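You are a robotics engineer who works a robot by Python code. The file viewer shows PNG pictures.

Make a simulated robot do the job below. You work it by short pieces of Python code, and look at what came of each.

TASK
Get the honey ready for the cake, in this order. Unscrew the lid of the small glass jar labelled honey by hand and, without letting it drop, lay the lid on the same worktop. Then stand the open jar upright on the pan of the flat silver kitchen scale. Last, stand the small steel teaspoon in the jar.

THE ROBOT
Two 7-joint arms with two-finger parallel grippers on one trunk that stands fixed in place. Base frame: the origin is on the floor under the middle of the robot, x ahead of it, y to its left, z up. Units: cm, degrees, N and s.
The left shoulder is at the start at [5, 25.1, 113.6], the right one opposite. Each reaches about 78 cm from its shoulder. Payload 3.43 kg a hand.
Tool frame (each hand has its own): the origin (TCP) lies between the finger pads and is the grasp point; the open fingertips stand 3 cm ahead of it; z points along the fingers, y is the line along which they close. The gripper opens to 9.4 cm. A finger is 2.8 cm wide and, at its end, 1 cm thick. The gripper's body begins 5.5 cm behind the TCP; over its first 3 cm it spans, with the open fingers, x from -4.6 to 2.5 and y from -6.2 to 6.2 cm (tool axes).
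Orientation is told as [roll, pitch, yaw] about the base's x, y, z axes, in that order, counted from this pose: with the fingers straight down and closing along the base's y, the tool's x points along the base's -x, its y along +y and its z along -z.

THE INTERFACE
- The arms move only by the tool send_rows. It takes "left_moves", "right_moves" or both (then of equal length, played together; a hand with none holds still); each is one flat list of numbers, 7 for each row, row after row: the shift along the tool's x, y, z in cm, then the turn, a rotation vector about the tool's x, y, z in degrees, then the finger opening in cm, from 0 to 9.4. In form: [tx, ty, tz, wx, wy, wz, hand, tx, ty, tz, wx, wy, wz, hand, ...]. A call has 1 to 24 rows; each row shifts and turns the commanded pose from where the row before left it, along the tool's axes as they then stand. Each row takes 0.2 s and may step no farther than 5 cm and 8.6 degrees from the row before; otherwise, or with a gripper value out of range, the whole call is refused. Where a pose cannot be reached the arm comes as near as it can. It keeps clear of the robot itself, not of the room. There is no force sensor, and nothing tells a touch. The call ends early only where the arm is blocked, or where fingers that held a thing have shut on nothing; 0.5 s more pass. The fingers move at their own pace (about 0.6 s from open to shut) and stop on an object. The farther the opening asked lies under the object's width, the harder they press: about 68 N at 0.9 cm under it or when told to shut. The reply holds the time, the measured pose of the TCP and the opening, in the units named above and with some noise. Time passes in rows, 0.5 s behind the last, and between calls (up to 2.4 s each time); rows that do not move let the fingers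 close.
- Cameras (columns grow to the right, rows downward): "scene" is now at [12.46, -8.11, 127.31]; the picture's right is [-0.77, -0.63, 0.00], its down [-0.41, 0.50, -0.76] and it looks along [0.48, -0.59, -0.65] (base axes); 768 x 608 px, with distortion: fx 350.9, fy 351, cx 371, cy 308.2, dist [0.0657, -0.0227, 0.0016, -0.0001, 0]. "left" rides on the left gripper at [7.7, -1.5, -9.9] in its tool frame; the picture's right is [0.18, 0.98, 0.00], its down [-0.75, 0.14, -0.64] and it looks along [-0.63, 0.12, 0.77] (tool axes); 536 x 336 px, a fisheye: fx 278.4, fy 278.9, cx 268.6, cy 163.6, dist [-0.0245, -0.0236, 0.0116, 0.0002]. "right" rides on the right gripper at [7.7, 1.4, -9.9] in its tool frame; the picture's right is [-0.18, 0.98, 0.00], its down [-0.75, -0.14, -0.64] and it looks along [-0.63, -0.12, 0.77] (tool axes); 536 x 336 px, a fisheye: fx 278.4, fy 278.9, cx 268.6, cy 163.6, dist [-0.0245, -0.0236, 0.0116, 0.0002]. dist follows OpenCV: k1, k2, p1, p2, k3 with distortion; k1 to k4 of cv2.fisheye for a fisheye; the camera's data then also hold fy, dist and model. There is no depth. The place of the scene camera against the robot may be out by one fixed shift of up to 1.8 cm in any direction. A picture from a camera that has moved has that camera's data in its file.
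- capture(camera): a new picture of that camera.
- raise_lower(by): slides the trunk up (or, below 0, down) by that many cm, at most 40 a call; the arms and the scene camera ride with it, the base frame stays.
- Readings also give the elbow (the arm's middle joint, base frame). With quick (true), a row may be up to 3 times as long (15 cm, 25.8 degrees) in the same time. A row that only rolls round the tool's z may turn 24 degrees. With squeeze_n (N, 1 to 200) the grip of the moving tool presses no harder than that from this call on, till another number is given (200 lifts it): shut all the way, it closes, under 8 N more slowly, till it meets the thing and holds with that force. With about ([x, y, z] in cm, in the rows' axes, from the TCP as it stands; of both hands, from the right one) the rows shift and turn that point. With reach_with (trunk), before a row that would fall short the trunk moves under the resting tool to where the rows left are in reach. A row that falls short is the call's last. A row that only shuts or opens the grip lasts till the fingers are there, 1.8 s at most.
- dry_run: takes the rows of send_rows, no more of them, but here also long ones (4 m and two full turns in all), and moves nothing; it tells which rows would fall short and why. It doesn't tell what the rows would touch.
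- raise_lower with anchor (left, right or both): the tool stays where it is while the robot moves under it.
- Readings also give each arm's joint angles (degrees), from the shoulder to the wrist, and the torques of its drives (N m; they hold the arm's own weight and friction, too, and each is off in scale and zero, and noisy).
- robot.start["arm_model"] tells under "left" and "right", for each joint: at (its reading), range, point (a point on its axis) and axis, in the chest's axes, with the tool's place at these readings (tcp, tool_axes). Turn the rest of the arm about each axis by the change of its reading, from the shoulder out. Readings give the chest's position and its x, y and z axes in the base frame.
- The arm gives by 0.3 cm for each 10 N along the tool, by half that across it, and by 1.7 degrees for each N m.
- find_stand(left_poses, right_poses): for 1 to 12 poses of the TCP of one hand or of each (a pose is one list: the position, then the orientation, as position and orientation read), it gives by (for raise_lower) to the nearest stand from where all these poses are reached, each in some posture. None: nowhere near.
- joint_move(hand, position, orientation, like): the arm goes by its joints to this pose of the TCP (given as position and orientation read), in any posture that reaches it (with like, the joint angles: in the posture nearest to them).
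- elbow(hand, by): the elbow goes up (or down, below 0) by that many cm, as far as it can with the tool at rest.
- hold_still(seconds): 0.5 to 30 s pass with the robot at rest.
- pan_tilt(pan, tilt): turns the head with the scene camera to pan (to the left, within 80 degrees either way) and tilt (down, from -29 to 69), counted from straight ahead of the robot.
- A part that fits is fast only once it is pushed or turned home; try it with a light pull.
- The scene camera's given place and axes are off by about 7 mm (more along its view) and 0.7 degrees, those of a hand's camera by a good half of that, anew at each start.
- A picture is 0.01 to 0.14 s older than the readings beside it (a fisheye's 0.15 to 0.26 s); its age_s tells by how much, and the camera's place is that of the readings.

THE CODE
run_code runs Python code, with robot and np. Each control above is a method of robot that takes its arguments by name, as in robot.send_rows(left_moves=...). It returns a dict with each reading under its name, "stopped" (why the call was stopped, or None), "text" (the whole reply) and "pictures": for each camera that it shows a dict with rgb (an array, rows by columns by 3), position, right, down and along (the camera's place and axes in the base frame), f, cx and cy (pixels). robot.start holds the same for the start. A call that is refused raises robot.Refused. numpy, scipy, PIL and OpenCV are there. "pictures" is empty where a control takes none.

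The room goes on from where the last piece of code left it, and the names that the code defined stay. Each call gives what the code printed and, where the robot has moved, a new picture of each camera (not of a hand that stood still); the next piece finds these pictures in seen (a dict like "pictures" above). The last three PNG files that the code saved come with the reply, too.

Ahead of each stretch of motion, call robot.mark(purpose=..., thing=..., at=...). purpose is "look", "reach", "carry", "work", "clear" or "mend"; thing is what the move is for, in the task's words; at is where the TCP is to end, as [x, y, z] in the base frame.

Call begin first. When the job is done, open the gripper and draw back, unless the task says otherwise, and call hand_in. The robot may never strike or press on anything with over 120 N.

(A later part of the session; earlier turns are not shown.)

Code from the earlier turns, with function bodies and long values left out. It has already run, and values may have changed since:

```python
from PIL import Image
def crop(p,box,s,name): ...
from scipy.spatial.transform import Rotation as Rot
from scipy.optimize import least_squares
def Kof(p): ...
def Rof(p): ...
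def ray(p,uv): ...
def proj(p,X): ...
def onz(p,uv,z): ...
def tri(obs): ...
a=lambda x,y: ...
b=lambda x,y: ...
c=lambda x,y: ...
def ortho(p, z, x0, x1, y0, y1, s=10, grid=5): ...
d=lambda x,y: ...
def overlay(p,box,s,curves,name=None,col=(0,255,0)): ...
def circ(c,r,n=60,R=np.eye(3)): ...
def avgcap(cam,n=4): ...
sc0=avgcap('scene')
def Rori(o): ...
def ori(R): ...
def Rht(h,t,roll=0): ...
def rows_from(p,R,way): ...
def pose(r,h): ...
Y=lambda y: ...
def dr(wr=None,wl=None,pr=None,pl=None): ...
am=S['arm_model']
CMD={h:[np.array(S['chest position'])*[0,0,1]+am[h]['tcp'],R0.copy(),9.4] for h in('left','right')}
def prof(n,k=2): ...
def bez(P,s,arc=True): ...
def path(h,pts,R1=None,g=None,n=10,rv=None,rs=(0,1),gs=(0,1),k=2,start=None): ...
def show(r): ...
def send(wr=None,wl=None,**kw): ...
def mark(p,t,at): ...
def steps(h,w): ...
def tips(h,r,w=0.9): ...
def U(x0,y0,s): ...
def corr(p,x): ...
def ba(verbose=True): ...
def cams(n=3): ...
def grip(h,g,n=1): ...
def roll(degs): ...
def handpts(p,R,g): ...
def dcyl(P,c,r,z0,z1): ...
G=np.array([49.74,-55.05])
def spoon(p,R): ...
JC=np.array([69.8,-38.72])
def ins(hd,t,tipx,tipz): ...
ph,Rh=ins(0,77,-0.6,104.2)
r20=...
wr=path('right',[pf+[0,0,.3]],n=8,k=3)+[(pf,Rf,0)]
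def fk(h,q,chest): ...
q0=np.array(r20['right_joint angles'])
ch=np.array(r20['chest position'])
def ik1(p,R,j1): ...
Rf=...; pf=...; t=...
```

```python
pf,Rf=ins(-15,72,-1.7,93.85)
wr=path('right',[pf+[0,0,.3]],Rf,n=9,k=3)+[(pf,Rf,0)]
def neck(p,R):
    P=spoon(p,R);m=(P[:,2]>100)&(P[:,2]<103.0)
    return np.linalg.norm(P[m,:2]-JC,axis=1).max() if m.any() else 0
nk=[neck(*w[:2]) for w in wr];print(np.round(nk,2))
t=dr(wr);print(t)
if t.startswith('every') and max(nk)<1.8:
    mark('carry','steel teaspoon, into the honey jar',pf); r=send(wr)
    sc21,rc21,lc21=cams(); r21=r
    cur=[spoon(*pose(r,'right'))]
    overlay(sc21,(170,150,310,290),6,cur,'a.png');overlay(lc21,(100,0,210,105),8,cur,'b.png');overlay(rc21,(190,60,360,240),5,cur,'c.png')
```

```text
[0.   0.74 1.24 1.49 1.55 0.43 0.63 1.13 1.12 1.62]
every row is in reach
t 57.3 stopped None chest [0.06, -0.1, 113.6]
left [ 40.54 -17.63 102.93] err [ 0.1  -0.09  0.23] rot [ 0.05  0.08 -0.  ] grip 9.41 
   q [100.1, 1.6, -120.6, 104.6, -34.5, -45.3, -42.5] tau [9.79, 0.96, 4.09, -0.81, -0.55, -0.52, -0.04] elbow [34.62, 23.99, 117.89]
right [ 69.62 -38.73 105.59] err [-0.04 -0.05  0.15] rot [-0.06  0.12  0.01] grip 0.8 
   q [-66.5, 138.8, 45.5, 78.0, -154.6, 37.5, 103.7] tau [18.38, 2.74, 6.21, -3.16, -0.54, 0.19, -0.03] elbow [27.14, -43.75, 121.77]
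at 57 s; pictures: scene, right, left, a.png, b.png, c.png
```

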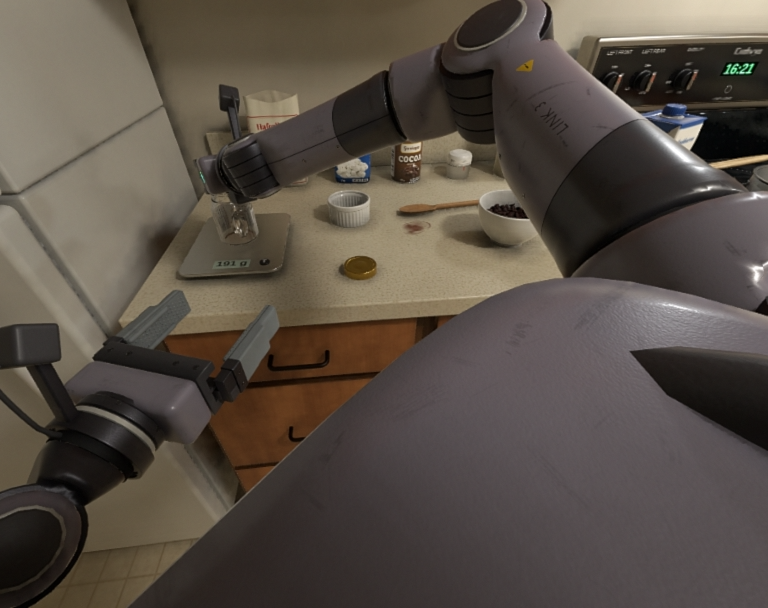

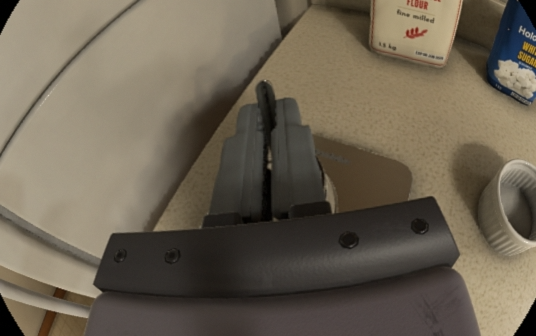

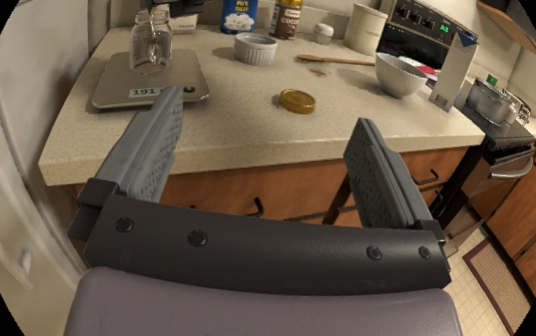

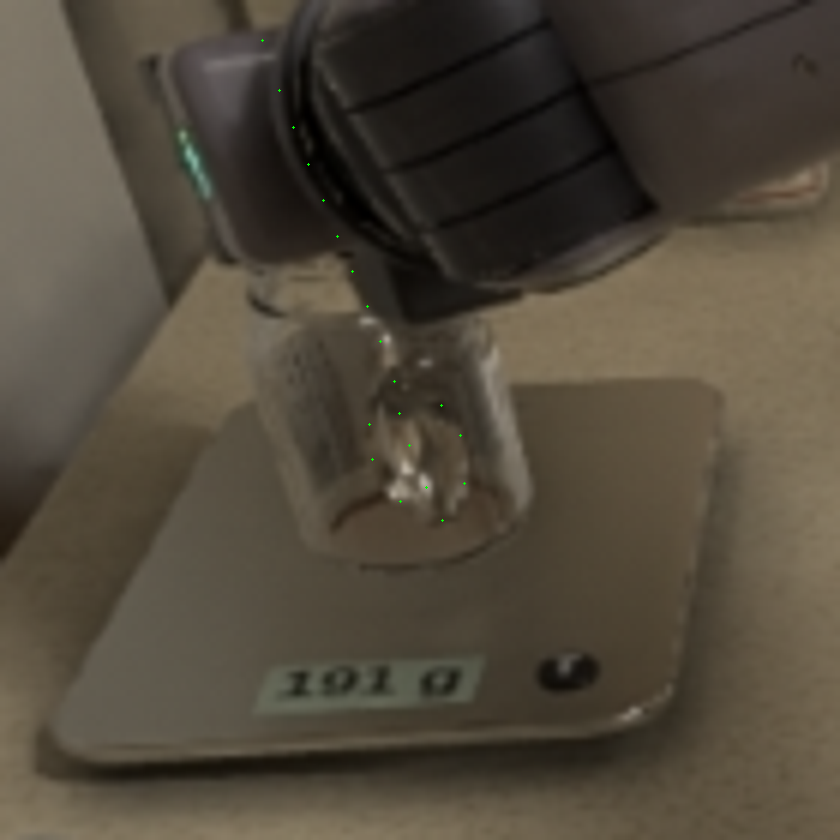

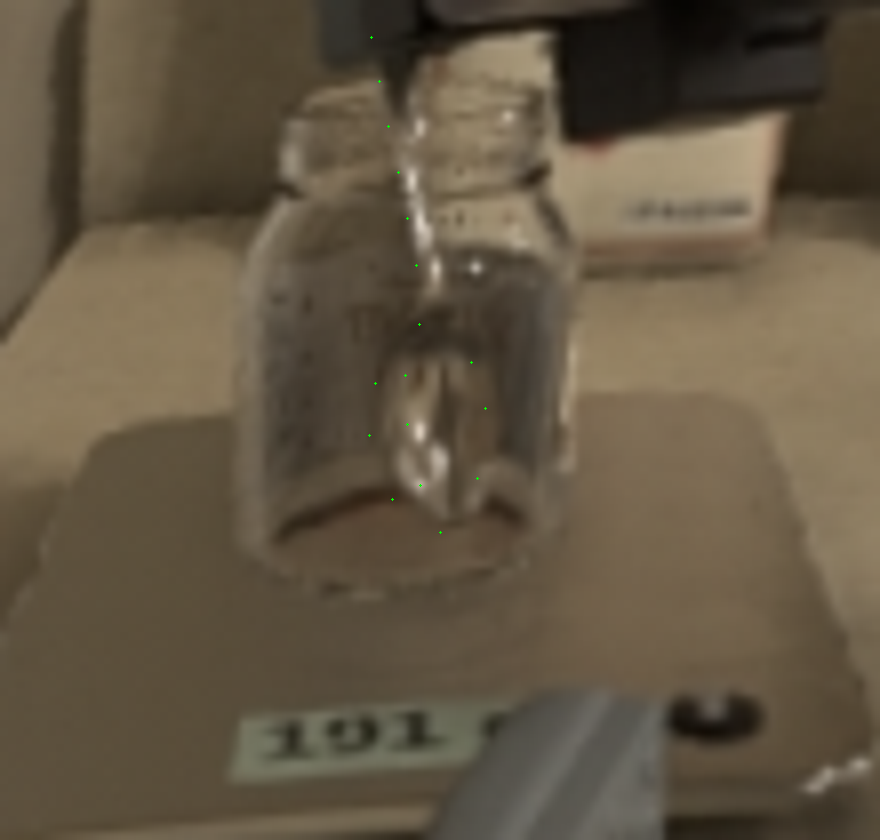

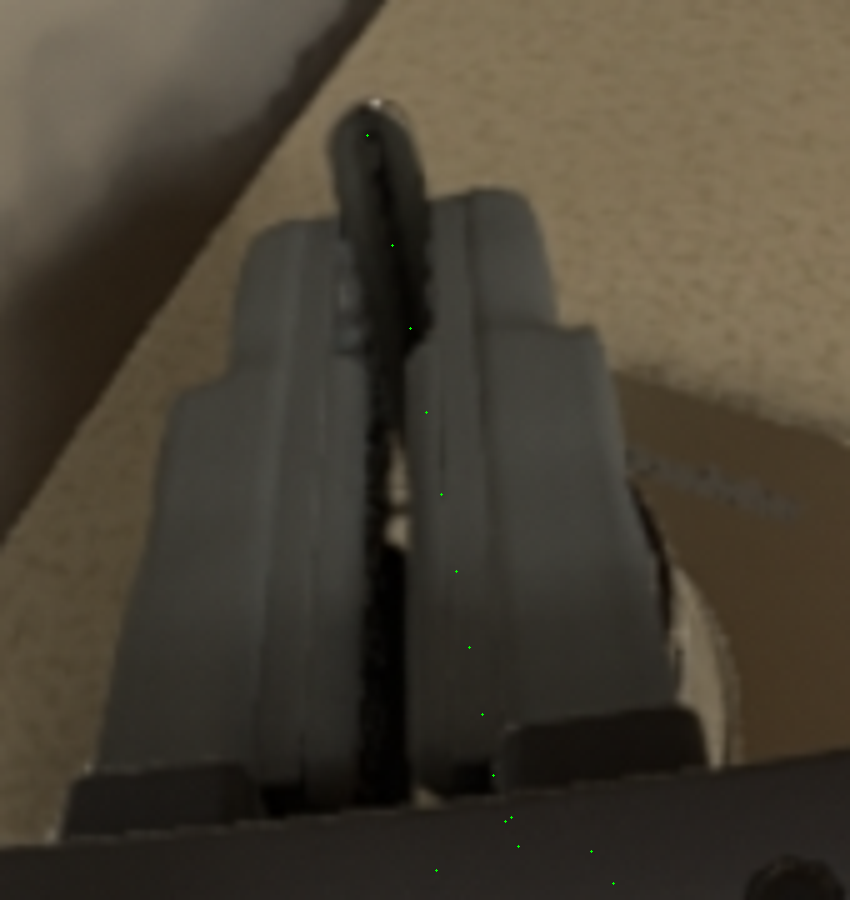

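```python
hz=np.array([np.cos(np.radians(-15)),np.sin(np.radians(-15)),0])
wr=path('right',[pf+.25*hz-[0,0,.4]],n=2)
t=dr(wr);print(t)
if t.startswith('every'):
    mark('carry','steel teaspoon, into the honey jar',wr[-1][0]); r=send(wr)
    sc22,rc22,lc22=cams(); r22=r
    Image.fromarray(np.hstack([overlay(sc22,(170,170,310,290),6,[]),overlay(lc22,(100,0,210,120),6,[])])).save('a.png')
```

```text
every row is in reach
t 58.2 stopped None chest [-0.09, -0.08, 113.74]
left [ 40.53 -17.6  102.94] err [ 0.09 -0.06  0.24] rot [-0.  0.  0.] grip 9.41 
   q [99.9, 1.6, -120.6, 104.5, -34.6, -45.4, -42.5] tau [9.7, 0.32, 3.95, -0.74, -0.62, -0.5, -0.03] elbow [34.55, 24.28, 117.91]
right [ 69.91 -38.79 105.09] err [ 0.01 -0.04  0.05] rot [-0.08 -0.19  0.1 ] grip 0.8 
   q [-66.6, 139.7, 44.0, 77.0, -155.4, 36.7, 105.8] tau [17.85, 2.87, 4.76, -3.32, -0.34, 0.32, 0.01] elbow [27.35, -43.27, 121.71]
at 58 s; pictures: scene, right, left, a.png
```

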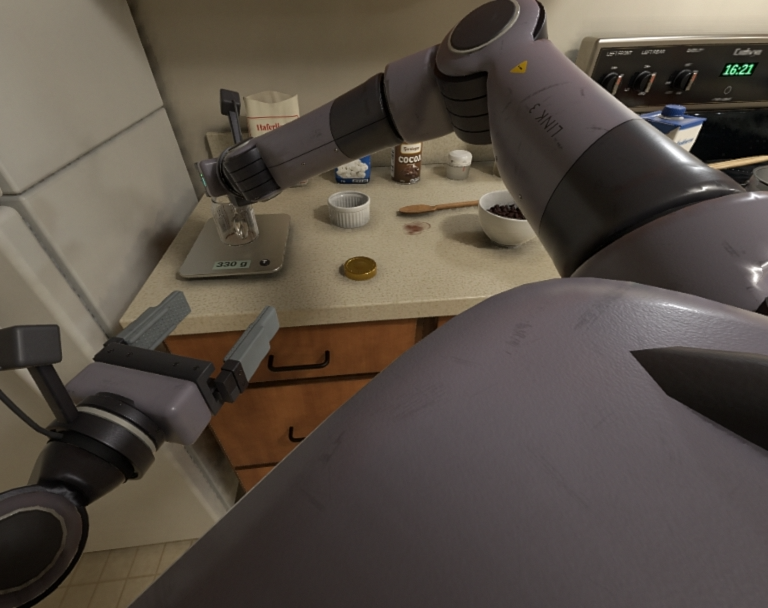

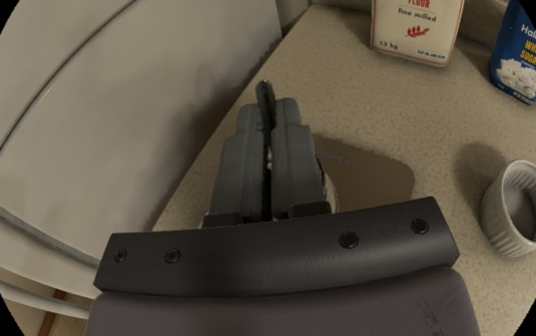

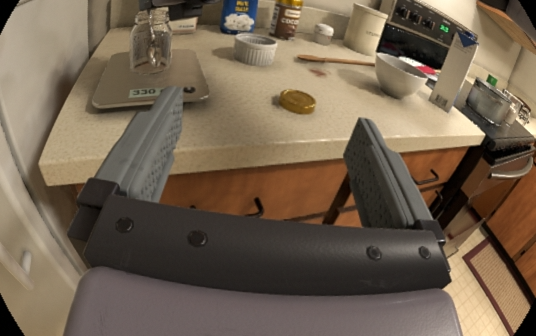

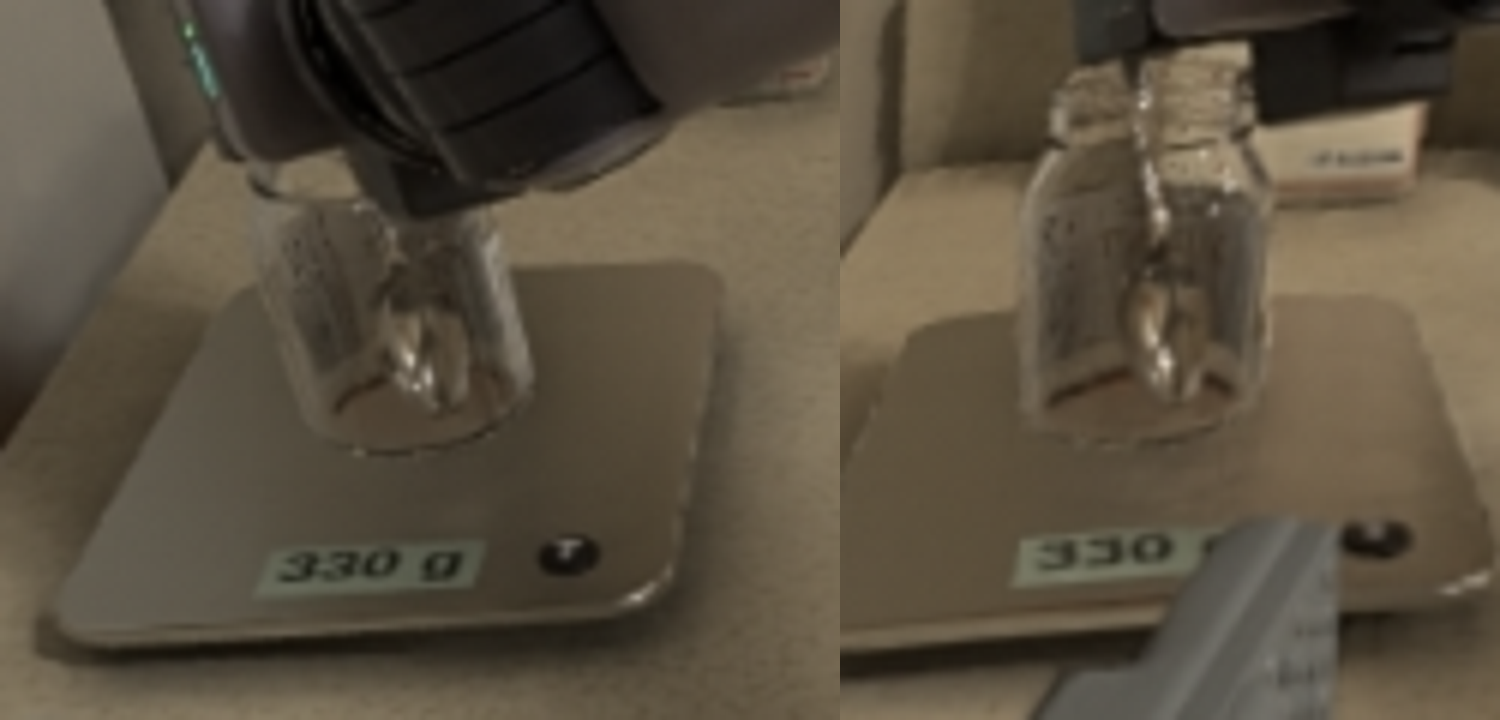

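```python
p,R,_=CMD['right']
w1=grip('right',3.5)
w2=path('right',[p-5*R[:,2]+[0,0,1.5],p-14*R[:,2]+[0,0,6]],g=8.0,n=9,gs=(.3,1),k=3,start=[p,R,3.5])
t=dr(w1+w2);print(t)
if t.startswith('every'):
    mark('clear','steel teaspoon',w2[-1][0]); r=send(w1)
    if r['right_grip_width']>3: r=send(w2)
    sc23,rc23,lc23=cams(); r23=r
    Image.fromarray(np.hstack([overlay(sc23,(170,140,310,290),6,[]),overlay(lc23,(90,0,220,150),6,[])])).save('a.png')
    Image.fromarray(np.vstack([overlay(q,(110,80,720,340),2,[]) for q in(sc0,sc23)])).save('b.png')
```

```text
every row is in reach
t 58.9 stopped None chest [-0.09, -0.08, 113.73]
left [ 40.52 -17.62 102.93] err [ 0.08 -0.08  0.23] rot [-0.03 -0.09 -0.1 ] grip 9.41 
   q [99.9, 1.6, -120.6, 104.5, -34.6, -45.4, -42.5] tau [10.17, 0.92, 4.1, -0.98, -0.54, -0.47, -0.03] elbow [34.55, 24.28, 117.91]
right [ 69.91 -38.79 105.04] err [ 0.01 -0.04  0.  ] rot [ 0.03 -0.11  0.09] grip 3.49 
   q [-66.8, 139.7, 44.1, 77.1, -155.7, 36.8, 106.0] tau [16.5, 3.14, 5.2, -3.04, -0.37, 0.3, -0.01] elbow [27.01, -43.16, 121.83]
t 61.2 stopped None chest [-0.07, -0.09, 113.73]
left [ 40.54 -17.62 102.93] err [ 0.1  -0.08  0.23] rot [ 0.03  0.1  -0.1 ] grip 9.41 
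   q [99.9, 1.6, -120.6, 104.5, -34.6, -45.4, -42.5] tau [10.3, 0.5, 4.11, -0.72, -0.52, -0.47, -0.09] elbow [34.55, 24.28, 117.91]
right [ 57.01 -35.31 115.31] err [-0.03 -0.01 -0.05] rot [ 0.27 -0.07  0.36] grip 8.01 
   q [-39.2, 125.3, 41.3, 112.8, -143.3, 55.8, 94.1] tau [13.64, 6.14, 6.25, -2.9, -0.73, 0.17, -0.04] elbow [17.67, -48.58, 126.87]
at 61 s; pictures: scene, right, a.png, b.png
```

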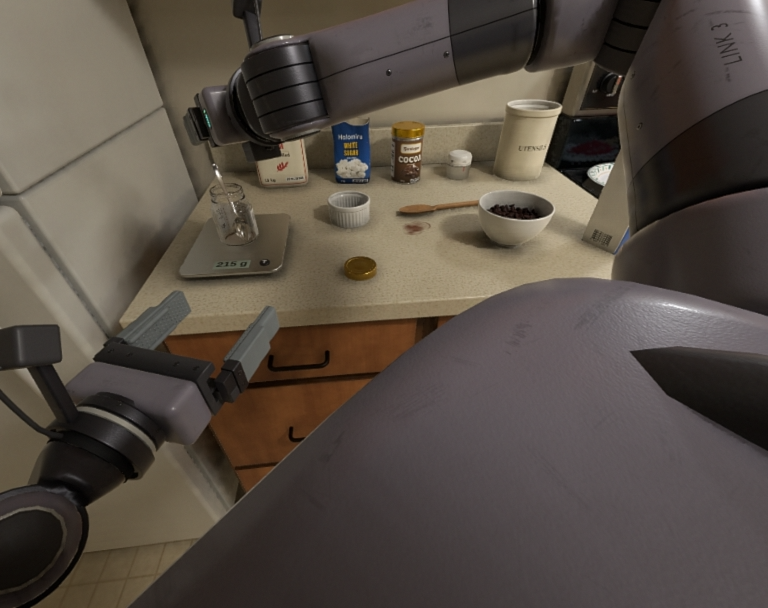

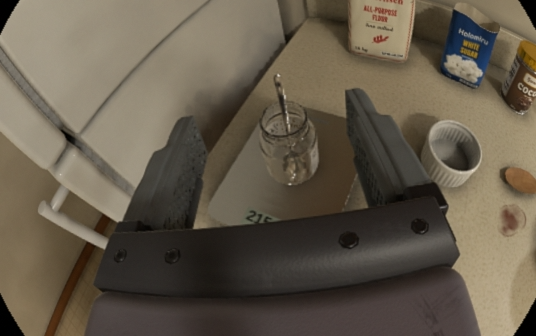

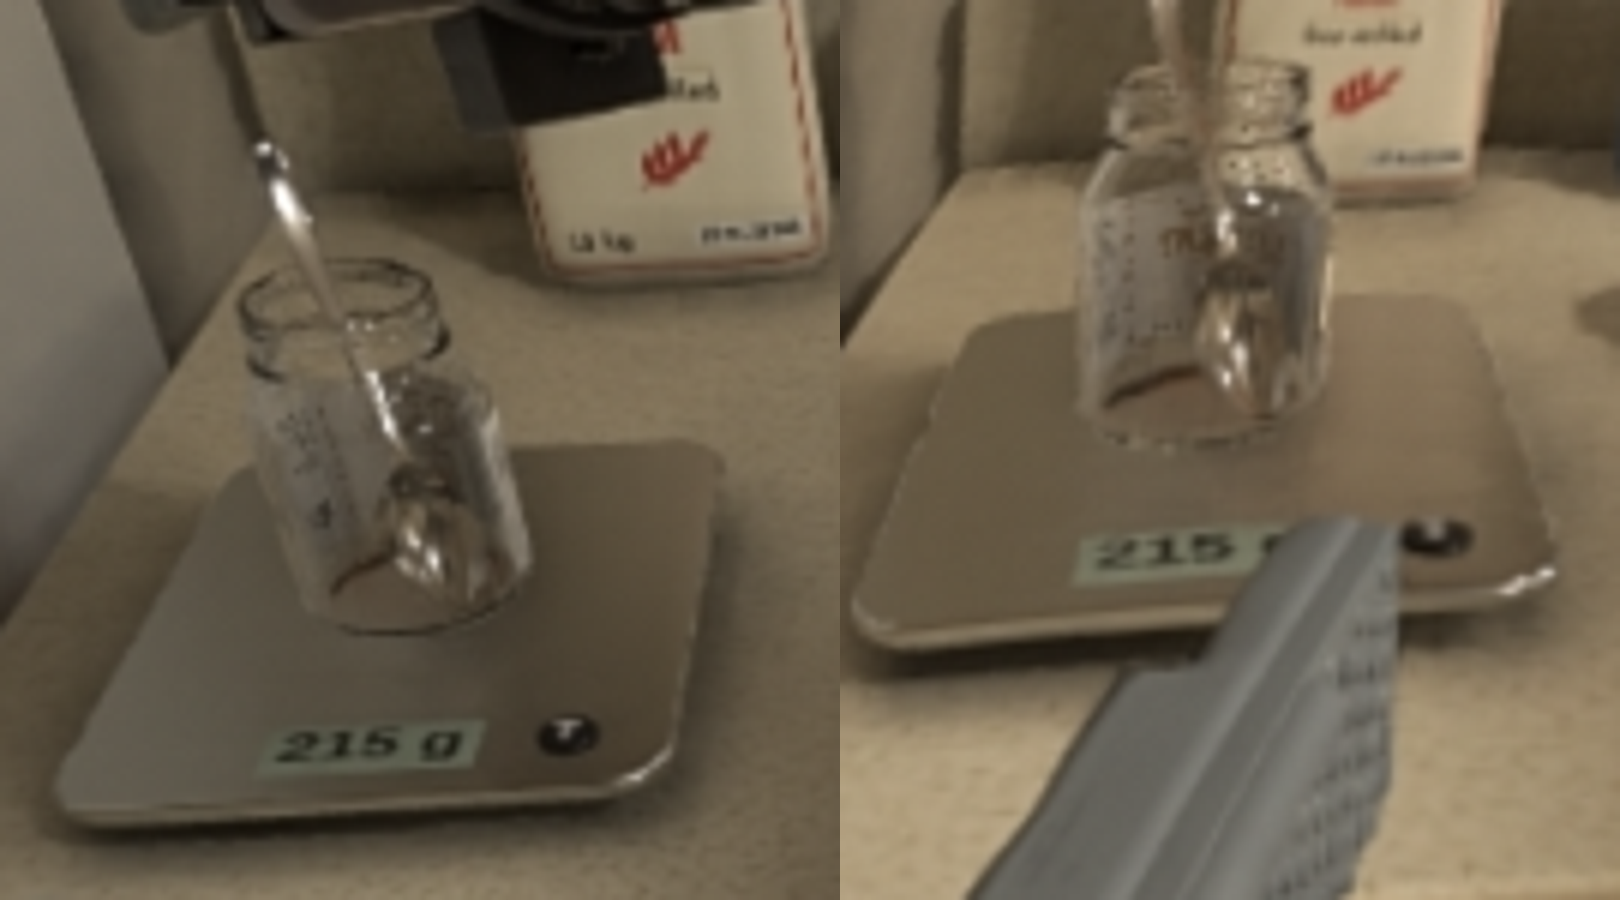

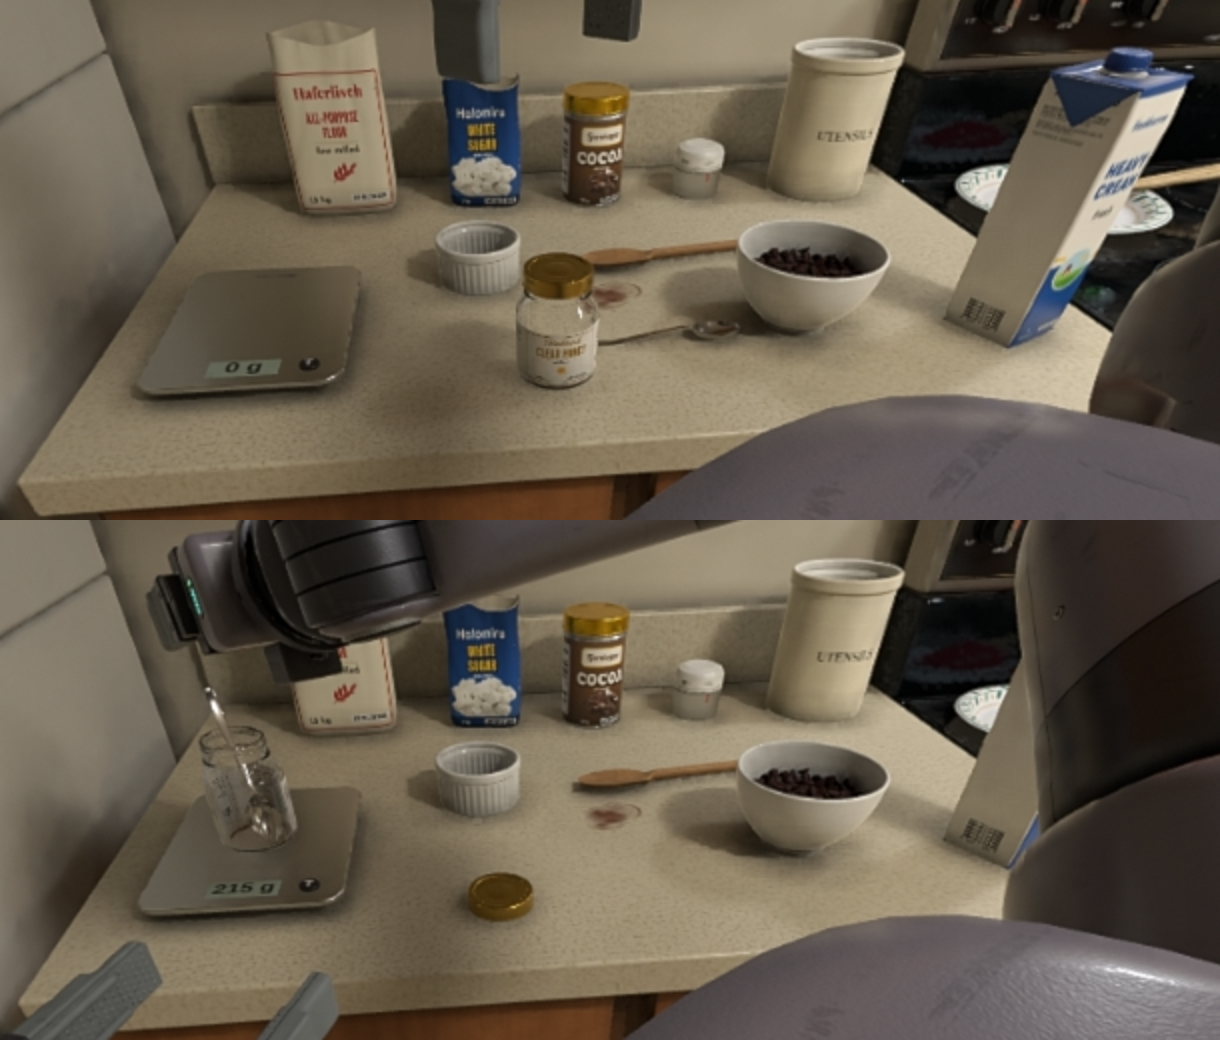

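Request:
hand_in()

```text
Handed in.
```

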